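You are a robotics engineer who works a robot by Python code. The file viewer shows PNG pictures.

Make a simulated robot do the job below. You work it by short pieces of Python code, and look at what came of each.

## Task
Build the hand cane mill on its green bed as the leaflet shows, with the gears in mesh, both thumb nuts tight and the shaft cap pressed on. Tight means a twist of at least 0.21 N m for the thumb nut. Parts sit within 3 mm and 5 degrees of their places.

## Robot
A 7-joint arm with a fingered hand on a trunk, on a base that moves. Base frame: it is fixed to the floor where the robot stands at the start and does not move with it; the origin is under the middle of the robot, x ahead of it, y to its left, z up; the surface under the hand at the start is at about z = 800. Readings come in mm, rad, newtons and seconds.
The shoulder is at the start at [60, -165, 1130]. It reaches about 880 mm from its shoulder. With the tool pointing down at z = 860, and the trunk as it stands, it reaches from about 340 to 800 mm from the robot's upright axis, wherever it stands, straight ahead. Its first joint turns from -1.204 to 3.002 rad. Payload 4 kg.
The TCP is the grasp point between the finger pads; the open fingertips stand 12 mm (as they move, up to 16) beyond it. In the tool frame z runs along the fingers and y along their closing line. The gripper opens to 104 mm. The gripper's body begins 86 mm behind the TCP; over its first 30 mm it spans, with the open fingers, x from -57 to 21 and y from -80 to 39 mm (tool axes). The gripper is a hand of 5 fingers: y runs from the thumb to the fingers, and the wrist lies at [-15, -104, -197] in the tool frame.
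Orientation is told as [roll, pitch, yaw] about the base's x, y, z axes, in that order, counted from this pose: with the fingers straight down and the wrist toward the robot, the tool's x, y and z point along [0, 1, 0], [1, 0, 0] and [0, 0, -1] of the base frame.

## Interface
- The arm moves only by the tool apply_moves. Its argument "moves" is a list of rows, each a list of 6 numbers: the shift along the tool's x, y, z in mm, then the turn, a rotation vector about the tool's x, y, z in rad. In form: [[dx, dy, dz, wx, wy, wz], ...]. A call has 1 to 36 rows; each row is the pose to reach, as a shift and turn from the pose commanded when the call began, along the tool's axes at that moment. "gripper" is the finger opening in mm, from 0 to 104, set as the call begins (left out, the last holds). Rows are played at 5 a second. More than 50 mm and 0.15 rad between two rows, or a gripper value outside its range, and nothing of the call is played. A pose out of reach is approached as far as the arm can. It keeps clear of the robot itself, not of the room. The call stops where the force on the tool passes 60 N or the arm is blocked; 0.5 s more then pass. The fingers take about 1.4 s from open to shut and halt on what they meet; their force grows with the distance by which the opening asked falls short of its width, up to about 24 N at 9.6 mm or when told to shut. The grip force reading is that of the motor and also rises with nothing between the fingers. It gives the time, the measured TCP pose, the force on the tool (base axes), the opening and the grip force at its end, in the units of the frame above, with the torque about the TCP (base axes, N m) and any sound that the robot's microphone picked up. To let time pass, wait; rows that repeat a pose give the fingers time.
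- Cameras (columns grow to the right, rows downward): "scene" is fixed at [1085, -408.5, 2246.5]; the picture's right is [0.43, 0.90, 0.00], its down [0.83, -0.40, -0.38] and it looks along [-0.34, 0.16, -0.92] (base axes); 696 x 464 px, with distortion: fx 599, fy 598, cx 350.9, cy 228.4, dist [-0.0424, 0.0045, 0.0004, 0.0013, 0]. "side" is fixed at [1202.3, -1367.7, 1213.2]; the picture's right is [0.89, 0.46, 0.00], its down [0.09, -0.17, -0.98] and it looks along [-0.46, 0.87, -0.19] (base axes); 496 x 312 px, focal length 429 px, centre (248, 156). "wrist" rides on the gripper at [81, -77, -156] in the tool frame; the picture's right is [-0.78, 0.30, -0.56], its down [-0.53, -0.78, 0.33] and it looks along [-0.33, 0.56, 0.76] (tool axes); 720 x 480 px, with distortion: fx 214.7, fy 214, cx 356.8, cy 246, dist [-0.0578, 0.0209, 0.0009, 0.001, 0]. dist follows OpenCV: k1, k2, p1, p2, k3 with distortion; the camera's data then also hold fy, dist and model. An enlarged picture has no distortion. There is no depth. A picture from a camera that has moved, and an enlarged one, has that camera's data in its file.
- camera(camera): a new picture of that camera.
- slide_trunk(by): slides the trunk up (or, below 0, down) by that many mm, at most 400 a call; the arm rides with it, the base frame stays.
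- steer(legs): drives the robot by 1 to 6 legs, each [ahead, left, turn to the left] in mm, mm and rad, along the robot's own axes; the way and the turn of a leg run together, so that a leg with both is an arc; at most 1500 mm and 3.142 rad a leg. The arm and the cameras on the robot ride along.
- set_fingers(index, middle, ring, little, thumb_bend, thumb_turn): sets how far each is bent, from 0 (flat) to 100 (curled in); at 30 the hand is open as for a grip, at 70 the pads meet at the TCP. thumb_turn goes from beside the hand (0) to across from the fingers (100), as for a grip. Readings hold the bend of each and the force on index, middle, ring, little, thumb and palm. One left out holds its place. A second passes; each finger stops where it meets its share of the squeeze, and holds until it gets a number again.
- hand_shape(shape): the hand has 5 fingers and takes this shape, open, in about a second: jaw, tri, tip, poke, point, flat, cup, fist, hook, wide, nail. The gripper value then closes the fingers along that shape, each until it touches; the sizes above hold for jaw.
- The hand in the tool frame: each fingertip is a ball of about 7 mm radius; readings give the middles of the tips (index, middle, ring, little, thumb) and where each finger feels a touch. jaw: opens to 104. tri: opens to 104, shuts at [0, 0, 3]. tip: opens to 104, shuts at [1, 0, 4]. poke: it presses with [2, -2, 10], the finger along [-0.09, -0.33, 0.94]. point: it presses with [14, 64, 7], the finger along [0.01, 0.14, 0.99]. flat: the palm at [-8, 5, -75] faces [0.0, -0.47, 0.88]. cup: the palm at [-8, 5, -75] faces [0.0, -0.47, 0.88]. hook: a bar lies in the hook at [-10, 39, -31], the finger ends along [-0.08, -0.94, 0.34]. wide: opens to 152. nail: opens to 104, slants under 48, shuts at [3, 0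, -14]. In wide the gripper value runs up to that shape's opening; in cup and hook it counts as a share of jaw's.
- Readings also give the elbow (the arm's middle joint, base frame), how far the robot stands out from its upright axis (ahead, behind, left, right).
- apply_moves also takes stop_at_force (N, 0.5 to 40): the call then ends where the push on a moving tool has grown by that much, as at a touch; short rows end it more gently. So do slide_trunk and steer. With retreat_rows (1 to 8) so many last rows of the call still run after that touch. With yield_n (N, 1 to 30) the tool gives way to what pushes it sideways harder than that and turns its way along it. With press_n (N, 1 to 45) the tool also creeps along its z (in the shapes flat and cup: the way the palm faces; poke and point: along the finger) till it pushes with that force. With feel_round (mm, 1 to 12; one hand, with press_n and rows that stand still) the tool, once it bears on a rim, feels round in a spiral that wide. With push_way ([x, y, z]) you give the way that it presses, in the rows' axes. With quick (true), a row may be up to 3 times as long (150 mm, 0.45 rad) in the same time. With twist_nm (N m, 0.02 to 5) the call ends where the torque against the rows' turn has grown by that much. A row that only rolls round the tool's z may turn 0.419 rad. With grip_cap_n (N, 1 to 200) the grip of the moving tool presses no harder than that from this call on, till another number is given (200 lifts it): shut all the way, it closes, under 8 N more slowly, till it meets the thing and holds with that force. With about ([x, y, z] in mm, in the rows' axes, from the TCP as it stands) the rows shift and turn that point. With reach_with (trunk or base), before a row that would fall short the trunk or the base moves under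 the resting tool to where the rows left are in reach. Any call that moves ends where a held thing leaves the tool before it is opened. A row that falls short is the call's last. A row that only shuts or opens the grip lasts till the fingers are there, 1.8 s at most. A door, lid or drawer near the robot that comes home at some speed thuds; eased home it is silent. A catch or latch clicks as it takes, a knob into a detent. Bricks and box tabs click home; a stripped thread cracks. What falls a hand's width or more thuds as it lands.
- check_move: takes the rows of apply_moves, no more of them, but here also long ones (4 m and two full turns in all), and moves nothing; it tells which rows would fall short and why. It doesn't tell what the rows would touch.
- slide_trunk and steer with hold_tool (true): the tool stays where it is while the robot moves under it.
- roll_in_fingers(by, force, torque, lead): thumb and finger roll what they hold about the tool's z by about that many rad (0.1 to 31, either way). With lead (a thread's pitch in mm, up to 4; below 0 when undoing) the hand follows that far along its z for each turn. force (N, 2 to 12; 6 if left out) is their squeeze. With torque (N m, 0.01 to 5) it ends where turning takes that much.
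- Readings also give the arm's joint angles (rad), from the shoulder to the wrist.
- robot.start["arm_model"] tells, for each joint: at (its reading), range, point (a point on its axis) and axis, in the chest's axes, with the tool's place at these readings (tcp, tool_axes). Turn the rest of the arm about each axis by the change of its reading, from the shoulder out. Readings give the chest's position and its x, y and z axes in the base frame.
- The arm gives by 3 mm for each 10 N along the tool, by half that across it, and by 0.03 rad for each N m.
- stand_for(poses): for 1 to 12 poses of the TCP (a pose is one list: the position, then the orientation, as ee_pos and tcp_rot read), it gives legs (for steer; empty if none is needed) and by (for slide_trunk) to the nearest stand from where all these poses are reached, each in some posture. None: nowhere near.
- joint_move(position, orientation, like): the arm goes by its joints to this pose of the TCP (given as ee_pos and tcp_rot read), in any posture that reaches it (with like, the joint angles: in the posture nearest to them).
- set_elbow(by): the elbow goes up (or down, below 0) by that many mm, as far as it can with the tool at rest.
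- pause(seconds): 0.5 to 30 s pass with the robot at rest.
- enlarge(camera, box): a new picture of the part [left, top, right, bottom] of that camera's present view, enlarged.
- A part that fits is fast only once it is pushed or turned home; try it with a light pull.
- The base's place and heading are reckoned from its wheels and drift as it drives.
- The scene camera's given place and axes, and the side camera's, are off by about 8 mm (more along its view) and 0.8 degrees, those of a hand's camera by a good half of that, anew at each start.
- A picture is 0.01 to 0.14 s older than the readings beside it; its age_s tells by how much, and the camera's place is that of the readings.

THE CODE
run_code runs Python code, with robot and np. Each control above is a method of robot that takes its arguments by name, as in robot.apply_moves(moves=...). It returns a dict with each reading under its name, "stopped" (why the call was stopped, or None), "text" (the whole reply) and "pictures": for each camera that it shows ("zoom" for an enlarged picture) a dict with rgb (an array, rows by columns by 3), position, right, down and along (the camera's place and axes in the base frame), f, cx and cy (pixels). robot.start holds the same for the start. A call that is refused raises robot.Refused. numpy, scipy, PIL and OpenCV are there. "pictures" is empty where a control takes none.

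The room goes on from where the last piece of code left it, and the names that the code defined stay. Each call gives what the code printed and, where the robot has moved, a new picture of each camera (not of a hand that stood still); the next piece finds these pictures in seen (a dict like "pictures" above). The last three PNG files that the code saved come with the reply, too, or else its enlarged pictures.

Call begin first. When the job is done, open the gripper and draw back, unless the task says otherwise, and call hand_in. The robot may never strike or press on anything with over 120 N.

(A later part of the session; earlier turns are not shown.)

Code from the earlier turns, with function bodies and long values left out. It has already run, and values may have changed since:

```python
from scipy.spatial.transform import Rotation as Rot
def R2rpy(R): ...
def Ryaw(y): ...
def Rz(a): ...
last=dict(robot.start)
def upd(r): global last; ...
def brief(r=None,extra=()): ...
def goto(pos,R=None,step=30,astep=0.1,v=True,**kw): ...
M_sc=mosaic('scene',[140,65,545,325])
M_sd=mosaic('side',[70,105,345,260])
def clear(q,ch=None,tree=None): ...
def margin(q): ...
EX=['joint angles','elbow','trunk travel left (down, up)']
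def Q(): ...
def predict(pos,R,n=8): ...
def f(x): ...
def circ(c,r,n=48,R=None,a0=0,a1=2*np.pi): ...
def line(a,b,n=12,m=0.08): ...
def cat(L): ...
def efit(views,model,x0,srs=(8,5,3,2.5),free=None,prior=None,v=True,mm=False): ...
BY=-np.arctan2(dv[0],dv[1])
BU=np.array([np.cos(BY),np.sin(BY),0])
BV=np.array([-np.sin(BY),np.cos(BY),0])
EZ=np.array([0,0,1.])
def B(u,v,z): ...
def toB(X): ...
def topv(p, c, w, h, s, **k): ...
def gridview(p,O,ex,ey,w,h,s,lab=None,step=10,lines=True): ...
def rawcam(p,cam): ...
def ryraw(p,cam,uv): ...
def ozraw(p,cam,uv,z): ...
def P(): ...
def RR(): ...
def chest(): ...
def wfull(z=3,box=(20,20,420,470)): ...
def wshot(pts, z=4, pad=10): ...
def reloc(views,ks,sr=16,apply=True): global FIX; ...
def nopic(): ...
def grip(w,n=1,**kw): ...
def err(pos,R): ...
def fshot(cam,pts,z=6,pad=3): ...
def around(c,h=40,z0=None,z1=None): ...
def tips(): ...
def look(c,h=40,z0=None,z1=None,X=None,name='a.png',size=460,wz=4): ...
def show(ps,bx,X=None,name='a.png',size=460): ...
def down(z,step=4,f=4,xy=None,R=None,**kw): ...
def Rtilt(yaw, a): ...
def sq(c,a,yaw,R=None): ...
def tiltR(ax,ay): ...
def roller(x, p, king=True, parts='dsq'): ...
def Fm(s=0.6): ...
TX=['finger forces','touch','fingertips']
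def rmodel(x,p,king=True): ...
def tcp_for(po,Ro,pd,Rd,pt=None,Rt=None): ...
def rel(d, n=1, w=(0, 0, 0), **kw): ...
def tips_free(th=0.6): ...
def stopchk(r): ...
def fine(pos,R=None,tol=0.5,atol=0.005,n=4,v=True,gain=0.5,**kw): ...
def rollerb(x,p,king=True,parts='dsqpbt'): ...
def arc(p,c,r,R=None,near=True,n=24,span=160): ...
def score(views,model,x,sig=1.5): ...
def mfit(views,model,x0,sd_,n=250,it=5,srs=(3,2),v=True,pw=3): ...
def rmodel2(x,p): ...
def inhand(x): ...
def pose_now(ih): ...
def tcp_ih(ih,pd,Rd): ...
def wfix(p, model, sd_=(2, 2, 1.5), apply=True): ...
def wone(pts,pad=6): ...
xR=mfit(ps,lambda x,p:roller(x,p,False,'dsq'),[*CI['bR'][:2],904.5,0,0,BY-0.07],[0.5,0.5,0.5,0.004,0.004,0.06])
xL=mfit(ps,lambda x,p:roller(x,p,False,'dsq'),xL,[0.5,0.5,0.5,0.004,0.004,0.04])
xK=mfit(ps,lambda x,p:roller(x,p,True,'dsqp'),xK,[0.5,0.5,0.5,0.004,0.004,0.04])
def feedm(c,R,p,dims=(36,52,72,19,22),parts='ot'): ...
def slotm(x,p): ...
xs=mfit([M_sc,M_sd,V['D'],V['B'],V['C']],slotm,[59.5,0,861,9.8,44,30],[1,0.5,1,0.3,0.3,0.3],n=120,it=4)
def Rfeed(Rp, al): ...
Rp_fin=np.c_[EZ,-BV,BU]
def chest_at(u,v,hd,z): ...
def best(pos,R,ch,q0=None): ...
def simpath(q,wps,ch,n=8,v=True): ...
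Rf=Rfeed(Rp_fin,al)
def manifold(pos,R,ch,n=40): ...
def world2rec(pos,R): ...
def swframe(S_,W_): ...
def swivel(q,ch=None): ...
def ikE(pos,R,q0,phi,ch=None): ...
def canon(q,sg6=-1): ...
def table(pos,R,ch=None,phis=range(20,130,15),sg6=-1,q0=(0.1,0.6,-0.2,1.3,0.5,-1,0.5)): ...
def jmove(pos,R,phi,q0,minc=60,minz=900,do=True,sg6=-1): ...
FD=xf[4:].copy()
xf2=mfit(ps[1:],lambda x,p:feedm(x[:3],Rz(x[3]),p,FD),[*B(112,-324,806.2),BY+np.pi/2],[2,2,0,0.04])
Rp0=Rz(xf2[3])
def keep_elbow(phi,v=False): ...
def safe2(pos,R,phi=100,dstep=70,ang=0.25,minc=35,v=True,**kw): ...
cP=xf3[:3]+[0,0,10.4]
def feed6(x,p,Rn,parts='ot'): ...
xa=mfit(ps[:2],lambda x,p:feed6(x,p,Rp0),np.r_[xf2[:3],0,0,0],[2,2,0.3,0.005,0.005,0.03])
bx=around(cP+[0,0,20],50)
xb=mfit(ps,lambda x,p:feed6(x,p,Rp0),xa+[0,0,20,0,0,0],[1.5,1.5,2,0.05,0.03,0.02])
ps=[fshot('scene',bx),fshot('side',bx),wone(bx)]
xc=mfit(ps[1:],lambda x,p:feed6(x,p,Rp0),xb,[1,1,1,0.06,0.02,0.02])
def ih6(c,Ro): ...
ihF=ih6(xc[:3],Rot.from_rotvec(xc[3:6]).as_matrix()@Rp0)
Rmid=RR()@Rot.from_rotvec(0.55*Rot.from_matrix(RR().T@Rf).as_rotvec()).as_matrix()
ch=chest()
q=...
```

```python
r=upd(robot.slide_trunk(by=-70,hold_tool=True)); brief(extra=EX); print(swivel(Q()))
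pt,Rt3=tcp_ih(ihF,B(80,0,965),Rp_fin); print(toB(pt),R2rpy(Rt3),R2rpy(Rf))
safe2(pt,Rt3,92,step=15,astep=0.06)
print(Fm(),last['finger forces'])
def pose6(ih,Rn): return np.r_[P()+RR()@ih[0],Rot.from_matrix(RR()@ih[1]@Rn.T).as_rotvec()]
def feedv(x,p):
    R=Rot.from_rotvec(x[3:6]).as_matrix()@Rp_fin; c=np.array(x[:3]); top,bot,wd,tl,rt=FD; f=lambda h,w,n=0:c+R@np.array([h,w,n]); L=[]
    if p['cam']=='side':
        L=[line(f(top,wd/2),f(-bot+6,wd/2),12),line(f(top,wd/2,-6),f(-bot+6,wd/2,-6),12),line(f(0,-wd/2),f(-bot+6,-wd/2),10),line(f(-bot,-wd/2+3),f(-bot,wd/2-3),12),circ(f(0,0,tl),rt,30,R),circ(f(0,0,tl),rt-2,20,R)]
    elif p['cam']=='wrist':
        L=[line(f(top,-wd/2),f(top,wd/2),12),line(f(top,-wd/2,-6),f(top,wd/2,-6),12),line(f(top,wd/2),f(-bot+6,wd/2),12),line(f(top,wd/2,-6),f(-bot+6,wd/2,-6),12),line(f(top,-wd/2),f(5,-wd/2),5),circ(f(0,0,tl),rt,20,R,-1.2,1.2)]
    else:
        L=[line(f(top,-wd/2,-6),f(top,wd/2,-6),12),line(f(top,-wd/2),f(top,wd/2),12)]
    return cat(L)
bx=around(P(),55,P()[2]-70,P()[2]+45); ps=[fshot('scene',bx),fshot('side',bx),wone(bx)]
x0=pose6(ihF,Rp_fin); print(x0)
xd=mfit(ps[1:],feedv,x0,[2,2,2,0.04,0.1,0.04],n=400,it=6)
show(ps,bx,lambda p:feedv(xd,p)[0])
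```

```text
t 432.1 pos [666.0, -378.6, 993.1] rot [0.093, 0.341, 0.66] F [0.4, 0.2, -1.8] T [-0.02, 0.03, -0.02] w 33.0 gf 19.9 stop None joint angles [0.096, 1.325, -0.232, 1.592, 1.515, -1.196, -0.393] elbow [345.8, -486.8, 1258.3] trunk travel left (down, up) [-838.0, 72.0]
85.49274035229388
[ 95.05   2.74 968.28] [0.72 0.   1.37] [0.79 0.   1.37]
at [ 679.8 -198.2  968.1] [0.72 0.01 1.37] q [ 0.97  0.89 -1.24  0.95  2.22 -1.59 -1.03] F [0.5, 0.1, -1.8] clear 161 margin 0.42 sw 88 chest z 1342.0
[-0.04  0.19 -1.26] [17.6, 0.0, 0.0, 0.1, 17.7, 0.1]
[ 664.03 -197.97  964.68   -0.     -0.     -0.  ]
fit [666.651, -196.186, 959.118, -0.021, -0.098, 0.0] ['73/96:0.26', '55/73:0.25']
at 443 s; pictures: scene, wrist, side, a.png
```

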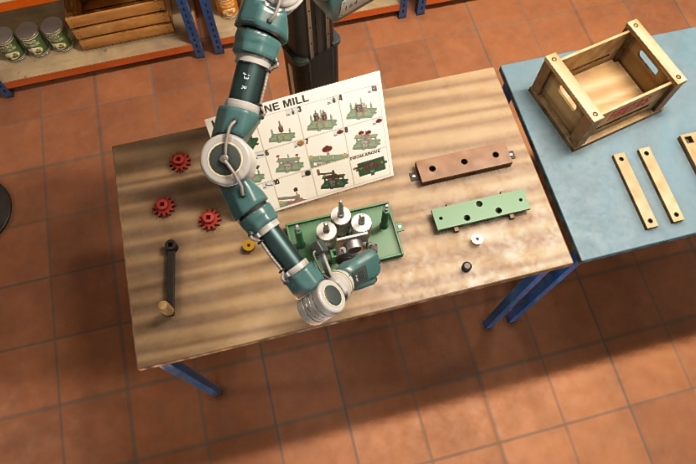

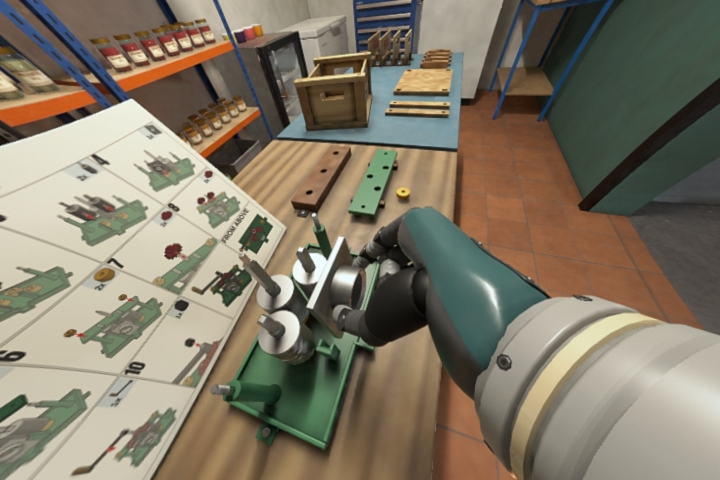

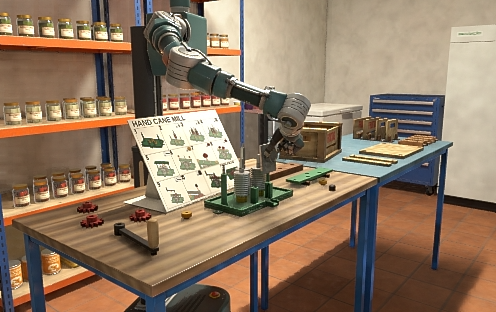

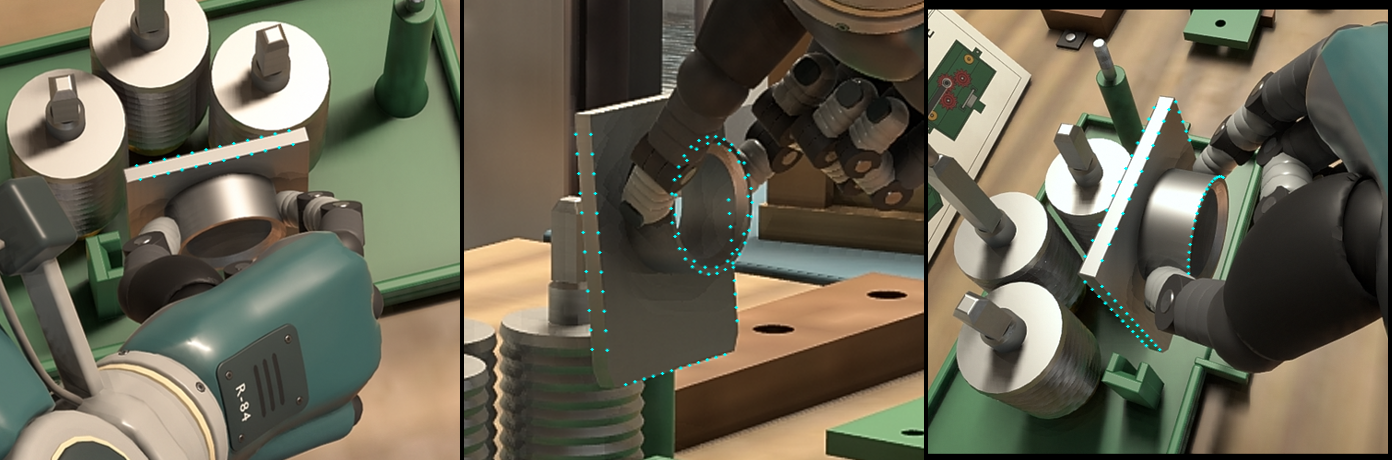

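```python
xd=efit(ps,feedv,xd,srs=(3,2))
ihF=ih6(xd[:3],Rot.from_rotvec(xd[3:6]).as_matrix()@Rp_fin)
pt,Rt3=tcp_ih(ihF,B(62.85,-0.4,923),Rp_fin); print(toB(pt),predict(pt,Rt3),predict(pt-[0,0,45],Rt3))
stopchk(goto(pt+[0,0,20],Rt3,step=8,astep=0.04)); stopchk(goto(pt,Rt3,step=4,stop_at_force=2.5)); fine(pt,Rt3,n=2); Fm()
def meas_feed(sd_=[1.5,1.5,1.5,0.02,0.04,0.02]):
    global ps,bx
    c=pose6(ihF,Rp_fin); bx=around(c,55,c[2]-75,c[2]+45); ps=[fshot('scene',bx),fshot('side',bx),wone(around(c-np.r_[30*BU,0,0,0],55,c[2]-75,c[2]+45))]
    d=wfix(ps[2],lambda q:cat([circ(xR[:3],24.2),circ(xL[:3],24.2),circ(xK[:3],24.2)]))
    x=mfit(ps,feedv,c,sd_,n=300,it=5); R=Rot.from_rotvec(x[3:6]).as_matrix()@Rp_fin
    print('centre',toB(x[:3]),'rot about u,v,z (deg)',np.degrees([x[3:6]@BU,x[3:6]@BV,x[5]]),'bottom mid',toB(x[:3]+R@np.array([-FD[1],0,-3])))
    show(ps,bx,lambda p:np.vstack([feedv(x,p)[0],slotm(xs,p)[0]])); return x
xd=meas_feed()
```

```text
fit [666.656, -196.197, 959.118, -0.022, -0.098, 0.0] ['23/24:0.52', '73/96:0.25', '55/73:0.25']
[ 76.5    0.02 930.56] (np.float64(149.24799718731882), np.float64(0.36649268362454057), np.float64(3.881940010582069e-05), array([ 0.91,  0.81, -1.25,  0.81,  2.25, -1.64, -1.09])) (np.float64(139.47584819786505), np.float64(0.33960908329349193), np.float64(0.00019380970129940546), array([ 0.88,  0.69, -1.27,  0.57,  2.22, -1.67, -1.23]))
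t 444.6 pos [658.0, -202.8, 951.0] rot [0.824, -0.004, 1.371] F [0.1, 0.3, -0.8] T [-0.03, 0.02, 0.0] w 33.1 gf 19.8 stop None
t 446.7 pos [659.0, -201.6, 931.8] rot [0.821, 0.008, 1.371] F [0.3, 0.1, -1.3] T [-0.01, 0.01, -0.01] w 33.1 gf 20.2 stop None
fine [ 660.4 -197.6  928.8] err [-0.1 -0.5  1.7] [ 3. -1.  2.] F [0.5, -0.1, -0.3] n 1
fit [0.699, -0.628, 0.117] ['111/144:0.39']
fit [646.434, -196.076, 921.81, -0.017, 0.001, -0.021] ['12/24:1.01', '66/96:0.18', '50/73:0.34']
centre [ 62.56  -0.79 921.81] rot about u,v,z (deg) [-0.95 -0.15 -1.18] bottom mid [ 59.69  -1.62 867.9 ]
at 448 s; pictures: scene, wrist, side, a.png
```

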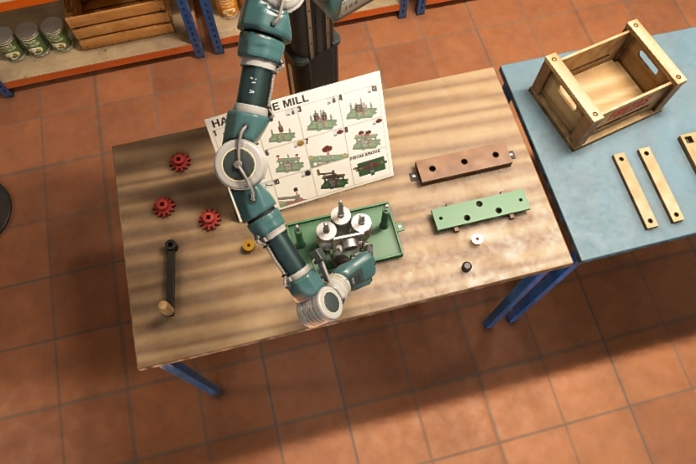

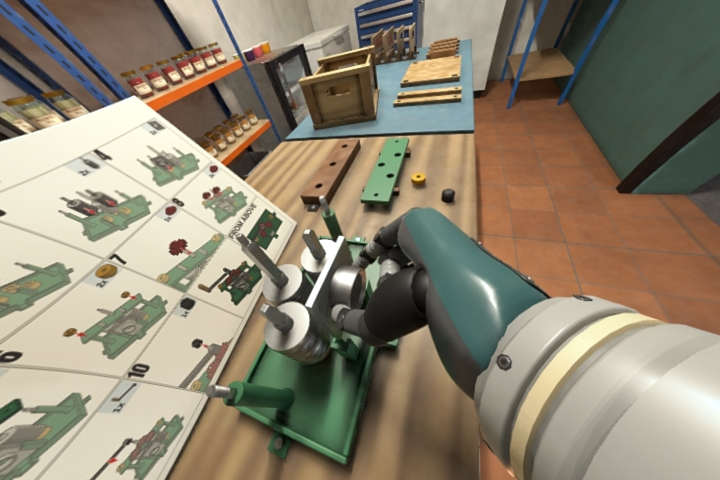

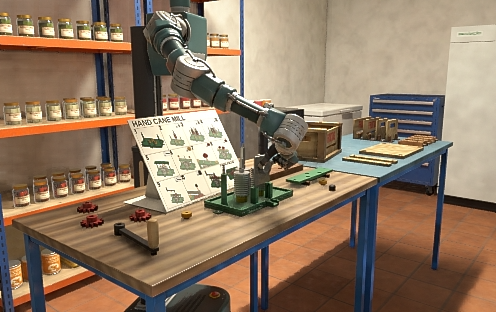

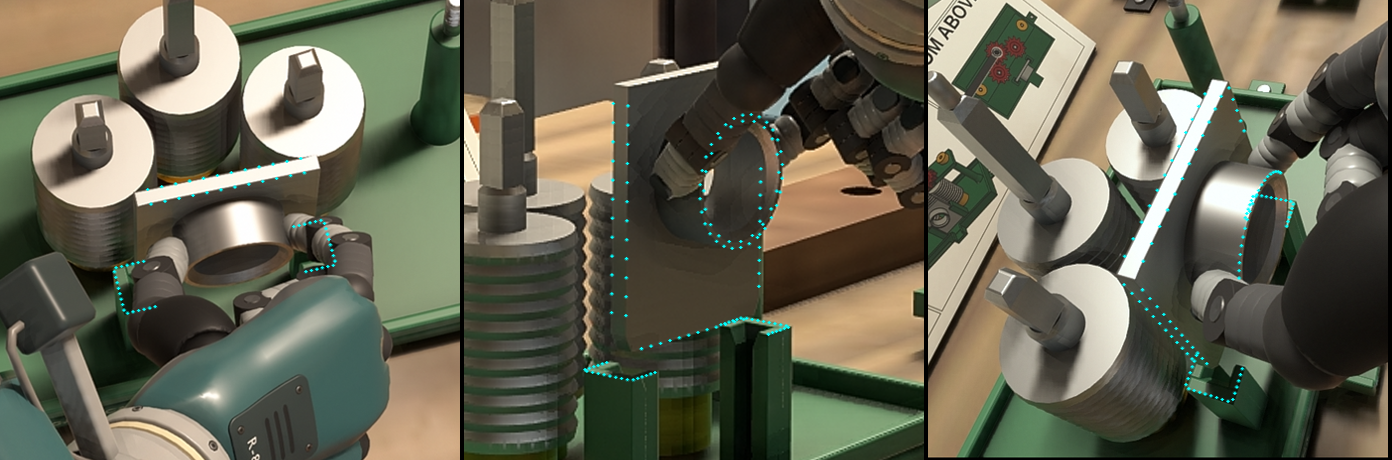

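```python
rel(0.4*BV+0.2*BU,2,np.radians(0.9)*BU+np.radians(1.1)*EZ); Fm(); z0=P()[2]
r=rel([0,0,-30],15,stop_at_force=3); print(r['stopped'],Fm(),P()[2]-z0)
if not r['stopped']:
    r=rel([0,0,-29],15,stop_at_force=3); print(r['stopped'],Fm(),P()[2]-z0)
brief(extra=['finger forces'])
xd=meas_feed()
```

```text
None [-0.1   0.36 -1.04] -29.5
stopped in row 15: the force on the tool changed by as much as was asked; the commanded pose now lies on the row's line, as far along as the tool got [ 0.57 -0.11  0.48] -55.0
t 457.9 pos [660.2, -202.7, 874.5] rot [0.82, -0.009, 1.389] F [-0.8, -0.2, 0.5] T [-0.03, -0.01, 0.01] w 33.4 gf 20.2 stop None finger forces [17.3, 0.1, 0.0, 0.1, 17.6, 0.1]
fit [-0.219, -0.639, 0.897] ['117/144:0.36']
fit [648.084, -196.132, 866.631, 0.007, 0.011, 0.003] ['12/24:0.87', '56/96:0.15', '43/73:0.53']
centre [ 64.19  -0.51 866.63] rot about u,v,z (deg) [0.24 0.69 0.18] bottom mid [ 60.54  -0.29 812.76]
at 458 s; pictures: scene, wrist, side, a.png
```

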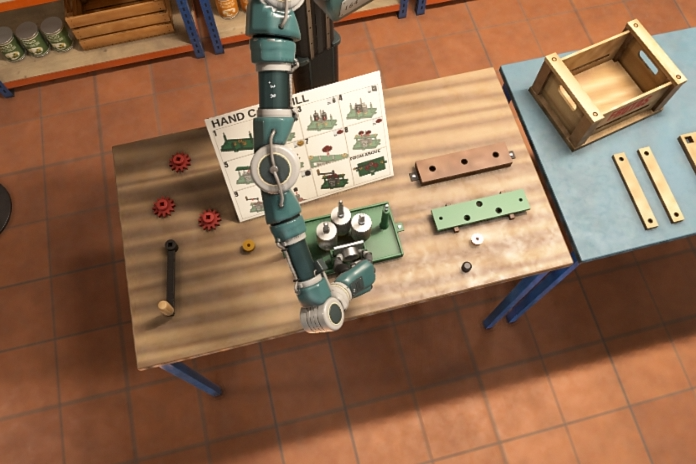

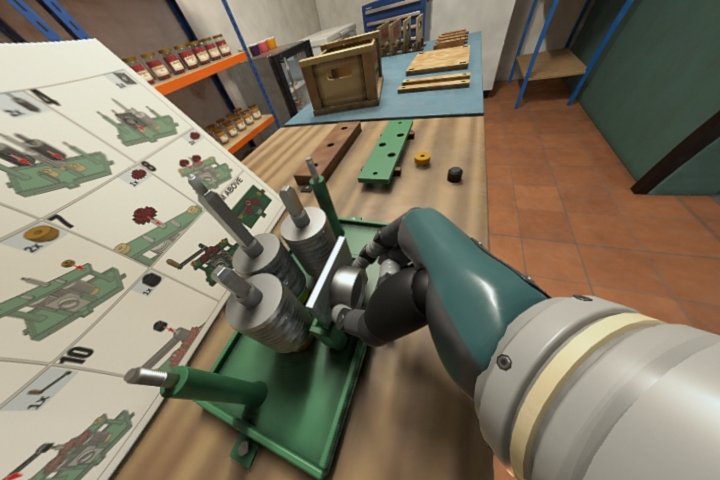

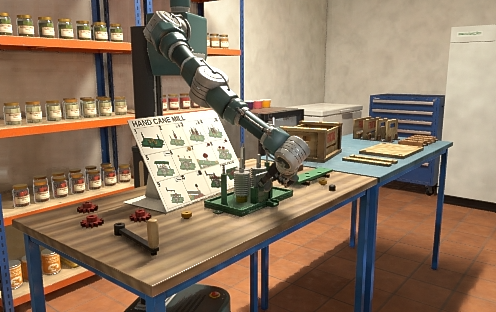

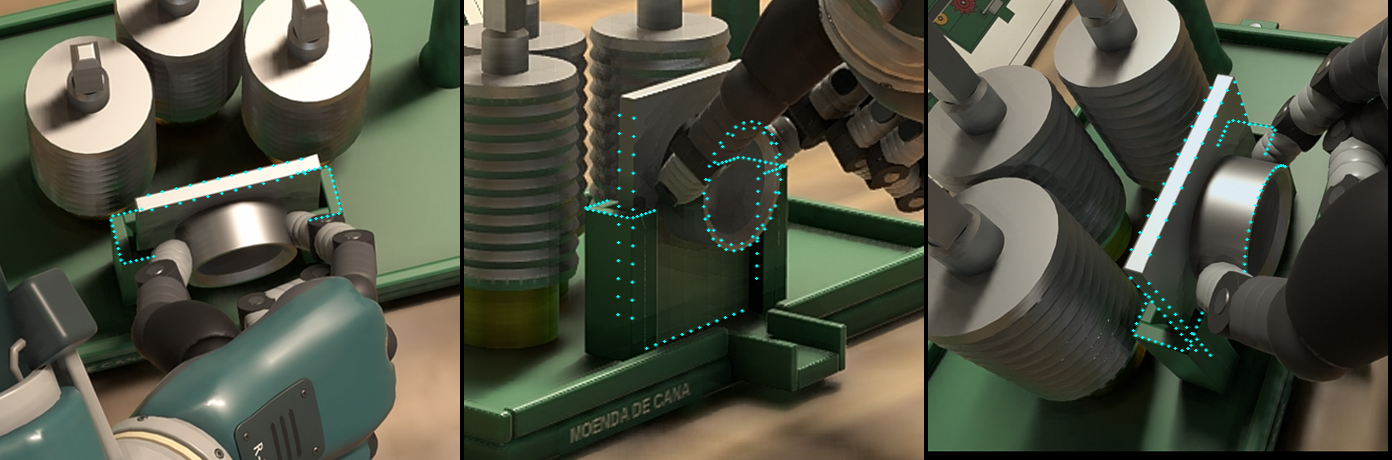

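```python
grip(40,2); grip(56,2); F=Fm(); brief(extra=['finger forces'])
assert tips_free() and np.linalg.norm(F)<2
stopchk(rel(4*BU+[0,0,20],8,stop_at_force=3)); stopchk(rel([0,0,60],12,stop_at_force=3))
safe2(B(90,20,1030),Rf,92)
upd(robot.slide_trunk(by=50)); 
safe2(B(40,250,1060),Ryaw(BY+0.5),100)
bx=around(B(30,0,880),75,805,990); ps=[fshot('scene',bx),fshot('side',bx)]
xd=mfit(ps,feedv,xd,[1,1,1,0.01,0.01,0.01]); print(toB(xd[:3]))
show(ps,bx,lambda p:feedv(xd,p)[0],size=650)
```

```text
t 461.2 pos [658.8, -203.1, 874.4] rot [0.82, -0.011, 1.389] F [-0.3, -0.1, 0.6] T [-0.02, -0.02, -0.03] w 55.9 gf 0.1 stop None finger forces [0.0, 0.0, 0.0, 0.0, 0.0, 0.0]
at [ 677.  -180.8 1031.3] [0.78 0.   1.37] q [ 1.06  0.94 -1.27  1.08  2.29 -1.62 -0.88] F [-0.2, -0.7, -0.9] clear 175 margin 0.39 sw 88 chest z 1342.7
at [ 674.7   54.5 1060.6] [-0.01  0.    0.29] q [ 1.41  0.64 -1.81  2.01  0.63 -1.23  1.51] F [1.0, -0.4, -0.5] clear 251 margin 0.50 sw 95 chest z 1393.9
fit [647.827, -195.849, 866.369, 0.009, 0.017, 0.007] ['24/24:0.10', '69/96:0.14']
[ 63.88  -0.29 866.37]
at 479 s; pictures: scene, wrist, side, a.png
```

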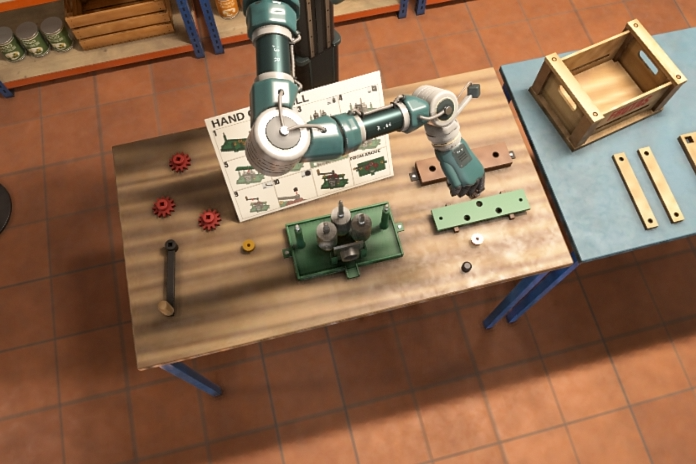

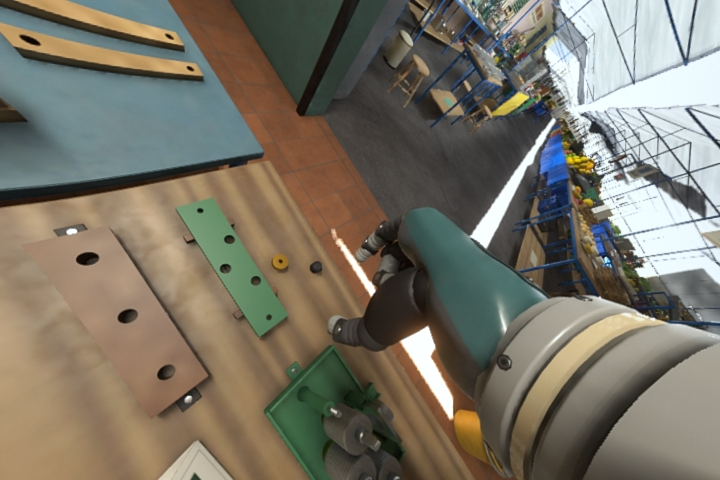

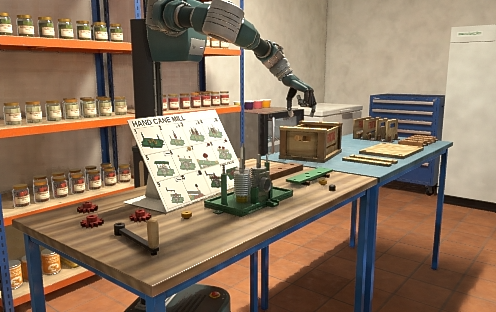

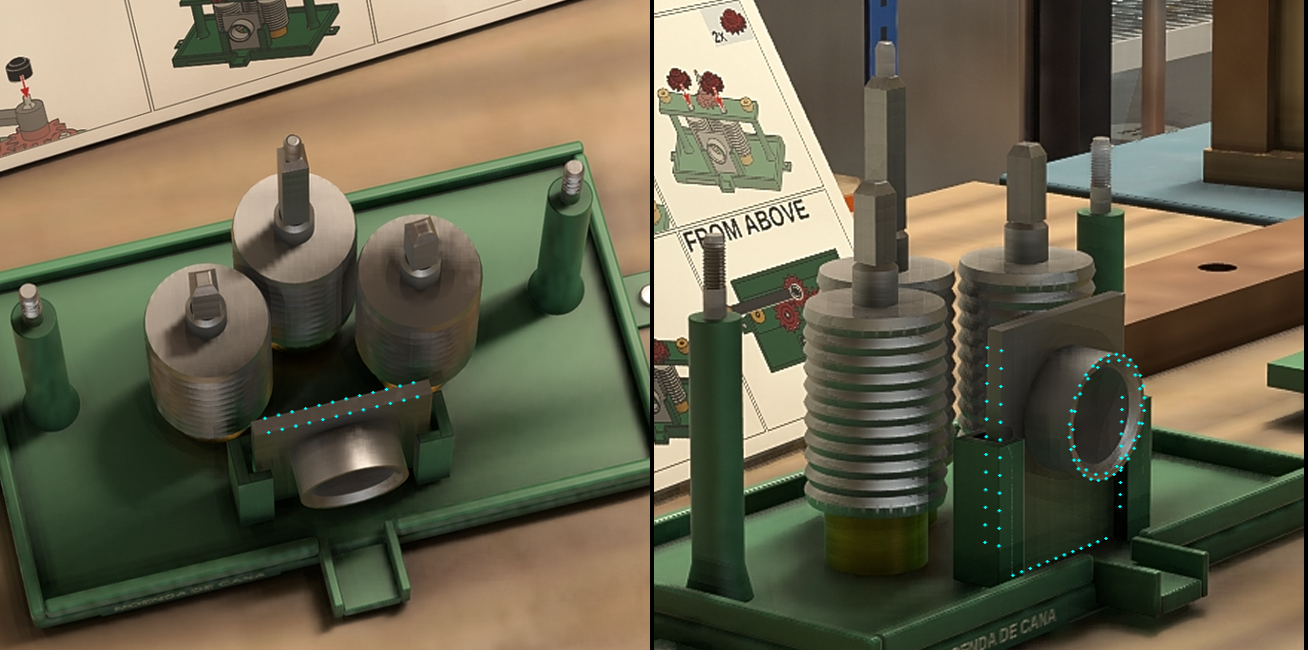

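```python
HOL=[(0,-108,4.75),(14.9,-42.6,8.5),(-14.9,0,8.5),(14.9,42.6,8.5),(0,108,4.75)]
def platem(x,p,dims=(30,130,10),parts='he',hs=range(5)):
    c=np.array(x[:3]); R=tiltR(x[3],x[4])@Rz(x[5]); hu,hv,th=dims; f=lambda u,v,z=0:c+R@np.array([u,v,z]); L=[]
    if 'h' in parts: L+=[circ(f(*HOL[i][:2]),HOL[i][2],20,R) for i in hs]
    if 'e' in parts: L+=[line(f(hu,-hv),f(hu,hv),24,0.02),line(f(-hu,-hv),f(-hu,hv),24,0.02),line(f(-hu,hv),f(hu,hv),8),line(f(-hu,-hv),f(hu,-hv),8)]
    if 'b' in parts and p['cam']!='wrist': L+=[line(f(hu,-hv,-th),f(hu,hv,-th),24,0.02)]
    if 'b' in parts and p['cam']=='side': L+=[line(f(-hu,-hv,-th),f(hu,-hv,-th),8)]
    return cat(L)
y=efit([M_sc,M_sd],lambda x,p:platem(x,p,x[6:],'heb'),[*B(19.7,359.7,824.4),0,0,BY,30,128,10],srs=(8,5,3,2))
xp=y[:6].copy(); PD=y[6:].copy(); print(toB(xp[:3]))
upd(robot.hand_shape(shape='jaw')); grip(82)
tT=np.r_[xp[:2],824.4-4.5+3.5]+2*BV; Rg=Ryaw(xp[5])
safe2(tT+[0,0,100],Rg,100); print(predict(tT,Rg))
safe2(tT+[0,0,35],Rg,100,step=12); fine(tT+[0,0,25],Rg,n=2); Fm()
bx=np.array([B(u,v,z) for u in (-25,65) for v in (225,495) for z in (810,860)])
ps=[fshot('scene',bx),fshot('side',bx),wshot(bx,3)]
d=wfix(ps[2],lambda q:platem(xp,q,PD))
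show(ps,bx,lambda p:np.vstack([platem(xp,p,PD,'heb')[0],tips()+d]))
```

```text
fit [677.019, 165.601, 824.42, 0.0, -0.001, -0.202, 28.897, 124.972, 9.996] ['187/188:0.12', '187/196:0.18']
[ 19.75 359.65 824.42]
at [678.7 166.3 923.5] [ 0.   -0.01 -0.21] q [ 1.17  0.09 -1.89  1.38  0.58 -1.41  2.02] F [0.4, 0.4, 1.0] clear 198 margin 0.50 sw 91 chest z 1392.1
(np.float64(150.86966063459064), np.float64(0.3891676058506366), np.float64(4.875280873051693e-05), array([ 1.  , -0.01, -1.96,  1.06,  0.49, -1.19,  2.03]))
at [677.8 168.1 857.5] [ 0.   0.  -0.2] q [ 1.13  0.   -2.05  1.18  0.6  -1.22  2.09] F [0.6, -0.2, -0.4] clear 174 margin 0.40 sw 99 chest z 1392.6
fine [676.7 168.1 847.4] err [ 0.7 -0.6  1. ] [-3. -3. -1.] F [0.7, 0.3, -0.3] n 1
fit [-0.248, -0.551, 0.181] ['127/164:0.13']
at 492 s; pictures: scene, wrist, side, a.png
```

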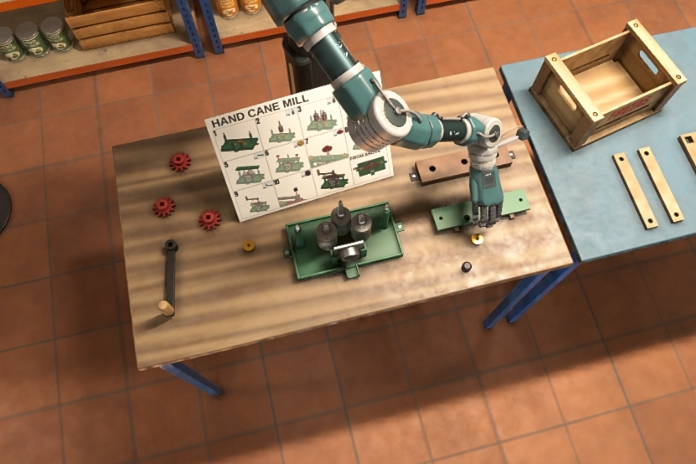

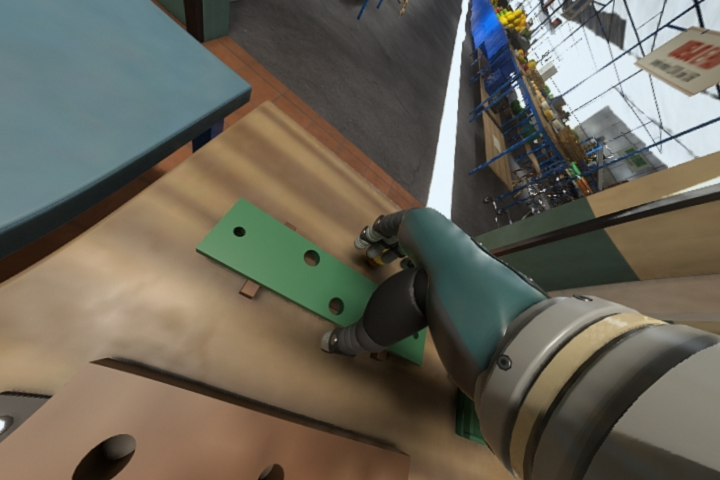

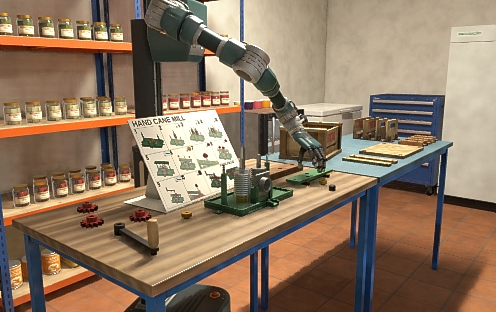

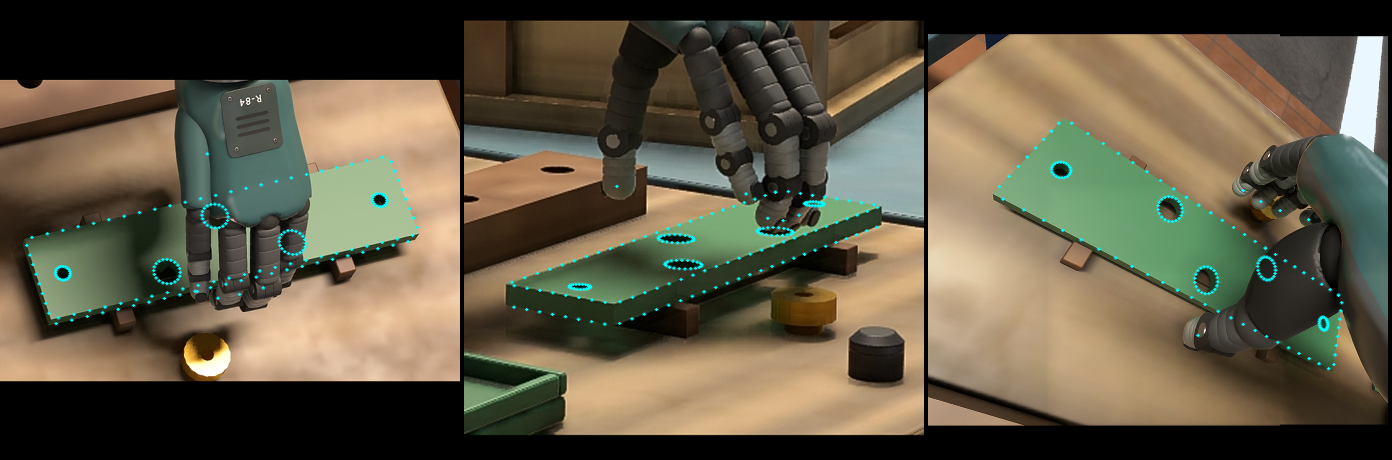

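```python
grip(72,2)
stopchk(goto(tT-d,Rg,step=3,stop_at_force=2.5)); fine(tT-d,Rg,n=3); Fm()
r=grip(60,1); r=grip(42,3,grip_cap_n=22); brief(extra=TX); print(Fm())
rel([0,0,15],6); print(Fm(1),last['ft_torque'],last['finger forces'])
bx=np.array([B(u,v,z) for u in (-25,65) for v in (225,495) for z in (810,860)])
ps=[fshot('scene',bx),fshot('side',bx),wshot(bx,3)]
xq=mfit(ps,lambda x,p:platem(x,p,PD,'heb'),xp+[0,0,14,0,0,0],[1.5,1.5,2,0.03,0.03,0.02])
show(ps,bx,lambda p:platem(xq,p,PD,'heb')[0])
```

```text
t 496.2 pos [676.3, 163.2, 825.6] rot [-0.009, -0.003, -0.205] F [0.5, 0.0, -0.5] T [0.02, 0.03, 0.0] w 73.3 gf 0.1 stop None
fine [678.5 168.  823.7] err [-0.9  0.2 -0.5] [0. 1. 6.] F [1.3, -0.9, -0.1] n 2
t 501.7 pos [677.9, 163.6, 823.6] rot [0.0, -0.001, -0.21] F [-0.2, 1.6, 0.9] T [0.0, -0.02, 0.09] w 48.3 gf 16.7 stop None finger forces [9.6, 6.0, 2.5, 0.1, 18.1, 0.1] touch [[5.9, 27.8, 4.2], [-11.3, 27.7, 3.8], [-26.9, 28.6, 0.2], None, [0.1, -29.8, 3.0]] fingertips [[6.5, 31.8, 3.9], [-11.4, 33.2, 2.8], [-27.6, 33.0, 0.3], [-41.7, 27.9, -11.7], [-0.5, -35.7, 3.2]]
[0.72 1.6  0.44]
[-0.14 -0.08 -9.17] [0.02, 0.0, -0.05] [9.2, 5.6, 1.4, 0.0, 15.6, 0.0]
fit [676.988, 163.832, 837.919, 0.076, -0.01, -0.187] ['81/188:0.41', '63/196:0.76', '26/164:0.80']
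at 505 s; pictures: scene, wrist, side, a.png
```

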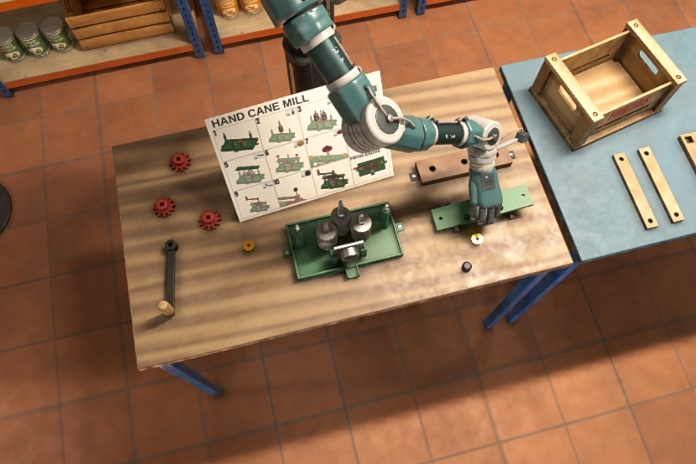

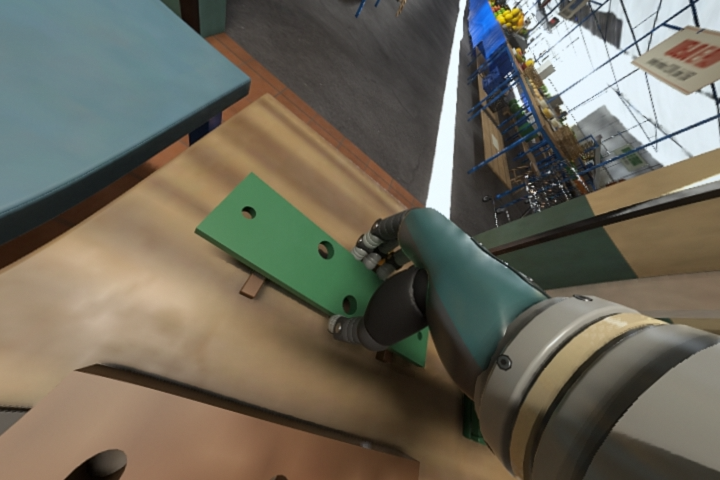

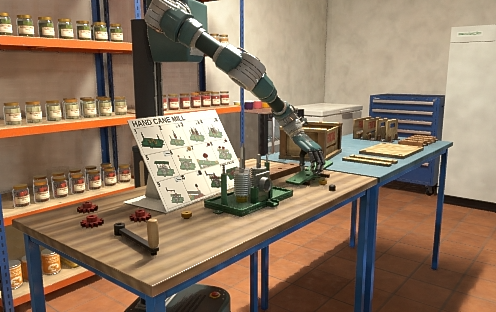

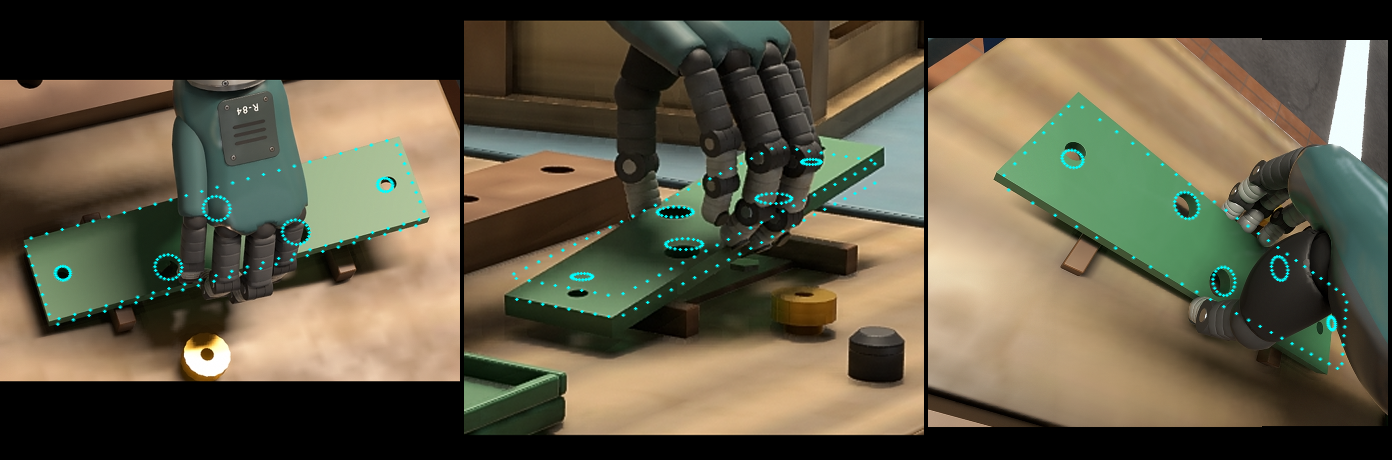

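```python
xq=mfit(ps,lambda x,p:platem(x,p,PD,'heb'),xp+[0,0,14,0.15,-0.03,0],[1.5,1.5,2,0.04,0.04,0.02]); print(toB(xq[:3]),toB(P()))
r=rel([0,0,-15],10,stop_at_force=9); print(r['stopped'],Fm(),P())
grip(56,2); grip(72,2); F=Fm(); brief(extra=['finger forces'])
ps=[fshot('scene',bx),fshot('side',bx),wshot(bx,3)]
xp=mfit(ps[:2],lambda x,p:platem(x,p,PD,'heb'),xp,[1.5,1.5,0.3,0.003,0.003,0.02]); d=wfix(ps[2],lambda q:platem(xp,q,PD)); print(toB(xp[:3]),toB(P()+d))
show(ps,bx,lambda p:platem(xp,p,PD,'heb')[0])
```

```text
fit [676.229, 165.209, 836.027, 0.144, -0.018, -0.209] ['133/188:0.63', '111/196:0.81', '76/164:0.85']
[ 19.06 359.1  836.03] [ 20.61 361.61 839.21]
stopped in row 8: the force on the tool changed by as much as was asked; the commanded pose now lies on the row's line, as far along as the tool got [-0.77  1.37 -0.75] [680.35 168.36 833.61]
t 511.1 pos [679.9, 163.8, 833.8] rot [-0.001, 0.0, -0.209] F [-0.5, -0.3, -0.8] T [-0.01, -0.02, 0.01] w 69.2 gf 0.1 stop None finger forces [0.1, 0.0, 0.0, 0.0, 0.0, 0.1]
fit [678.128, 164.901, 824.367, -0.0, -0.0, -0.215] ['148/188:0.16', '145/196:0.26']
fit [-0.525, 0.337, 0.457] ['126/164:0.17']
[ 20.98 359.18 824.37] [ 21.7  363.1  833.87]
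at 511 s; pictures: scene, wrist, side, a.png
```

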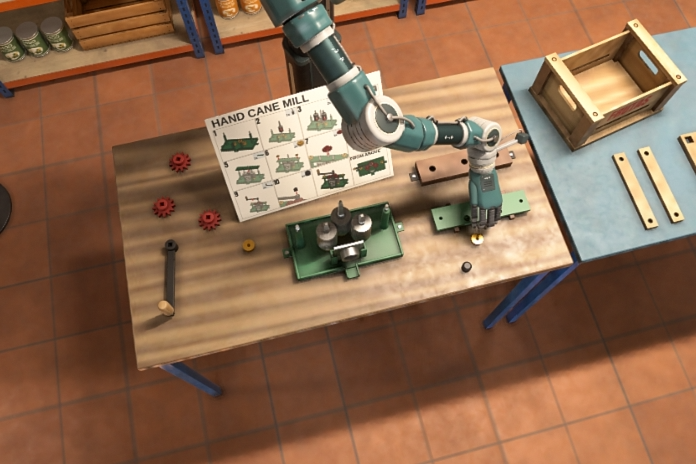

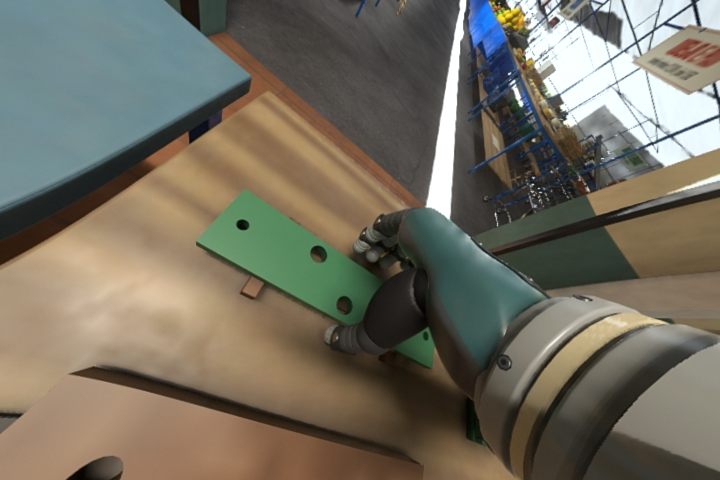

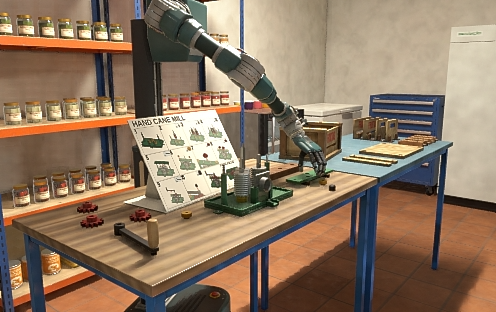

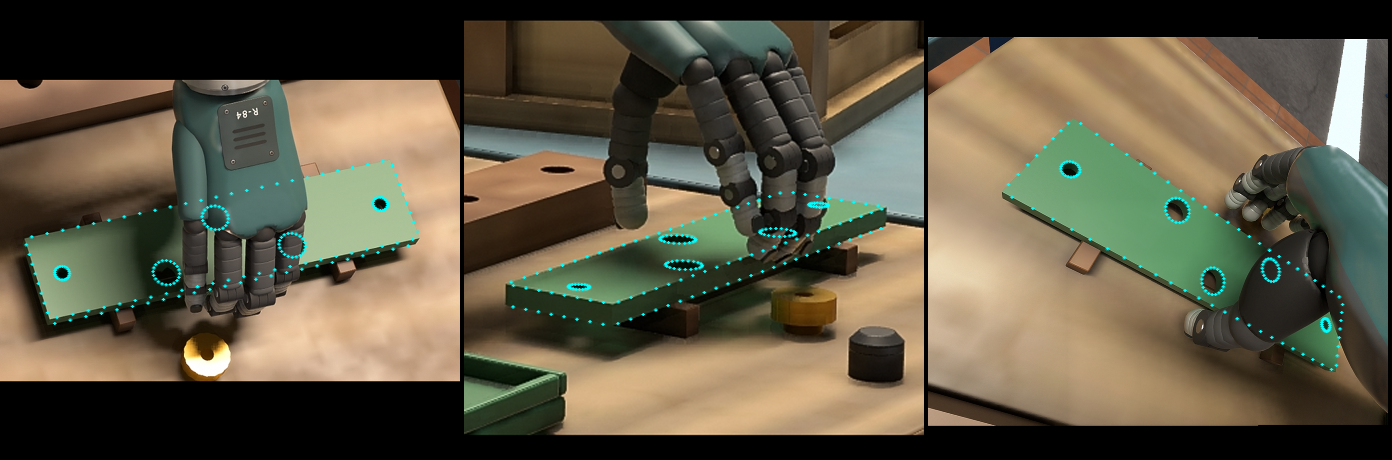

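```python
rel([0,0,30],4); upd(robot.hand_shape(shape='tri')); grip(72,2)
Rg=Ryaw(xp[5]); tT=np.r_[xp[:2],817+3.5]-0.5*BV
fine(tT-d+[0,0,25],Rg,n=2)
stopchk(goto(tT-d,Rg,step=3,stop_at_force=2.5)); fine(tT-d,Rg,n=4); Fm(); print(toB(P()+d),toB(xp[:3]))
r=grip(60,1); r=grip(30,4,grip_cap_n=200); brief(extra=TX); print(Fm())
rel([0,0,8],4); print(Fm(1),last['ft_torque']); brief(extra=TX)
ps=[fshot('scene',bx),fshot('side',bx),wshot(bx,3)]
xq=mfit(ps[:2],lambda x,p:platem(x,p,PD,'heb'),xp+[0,0,6,0,0,0],[1.5,1.5,2,0.04,0.03,0.02]); print(toB(xq[:3]),toB(P()))
show(ps,bx,lambda p:platem(xq,p,PD,'heb')[0])
```

```text
fine [678.  164.1 846.1] err [ 0.6 -0.1 -1.1] [ 0. -4.  1.] F [-1.2, 0.4, 0.2] n 1
t 518.9 pos [679.6, 159.1, 820.6] rot [-0.001, 0.004, -0.219] F [0.7, 0.1, -0.4] T [0.01, 0.02, -0.03] w 70.9 gf 0.1 stop None
fine [679.  163.9 819.3] err [-0.4  0.2  0.7] [-1. -6. -0.] F [0.3, 0.1, 0.6] n 3
[ 21.45 358.45 819.87] [ 20.98 359.18 824.37]
t 524.6 pos [678.6, 159.3, 819.6] rot [-0.001, 0.008, -0.218] F [-0.3, -0.7, 1.6] T [0.02, 0.07, -0.01] w 47.6 gf 23.8 stop None finger forces [11.3, 11.7, 0.0, 0.0, 24.5, 0.1] touch [[8.9, 28.2, 4.7], [-7.8, 27.8, 3.9], None, None, [0.5, -29.4, 2.2]] fingertips [[8.9, 32.1, 3.7], [-8.3, 33.3, 4.2], [-24.7, -7.3, -61.9], [-35.8, -7.7, -68.4], [0.6, -34.0, 2.4]]
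[-1.81  0.33  0.6 ]
[ 0.29 -0.1  -9.69] [0.01, -0.01, 0.02]
t 527.4 pos [679.2, 159.6, 825.0] rot [-0.001, 0.005, -0.217] F [0.0, -0.1, -10.7] T [0.01, -0.01, 0.02] w 46.4 gf 23.6 stop None finger forces [11.4, 11.2, 0.0, 0.0, 22.6, 0.0] touch [[8.3, 28.4, 3.4], [-9.0, 27.5, 4.0], None, None, [0.5, -30.0, 3.7]] fingertips [[8.9, 32.1, 3.7], [-8.8, 33.2, 3.9], [-25.1, -4.9, -66.1], [-37.3, -5.7, -71.2], [0.6, -34.0, 2.4]]
fit [678.851, 165.321, 828.645, 0.032, -0.01, -0.214] ['140/188:0.15', '166/196:0.23']
[ 21.6  359.74 828.65] [ 22.46 358.62 824.61]
at 527 s; pictures: scene, wrist, side, a.png
```

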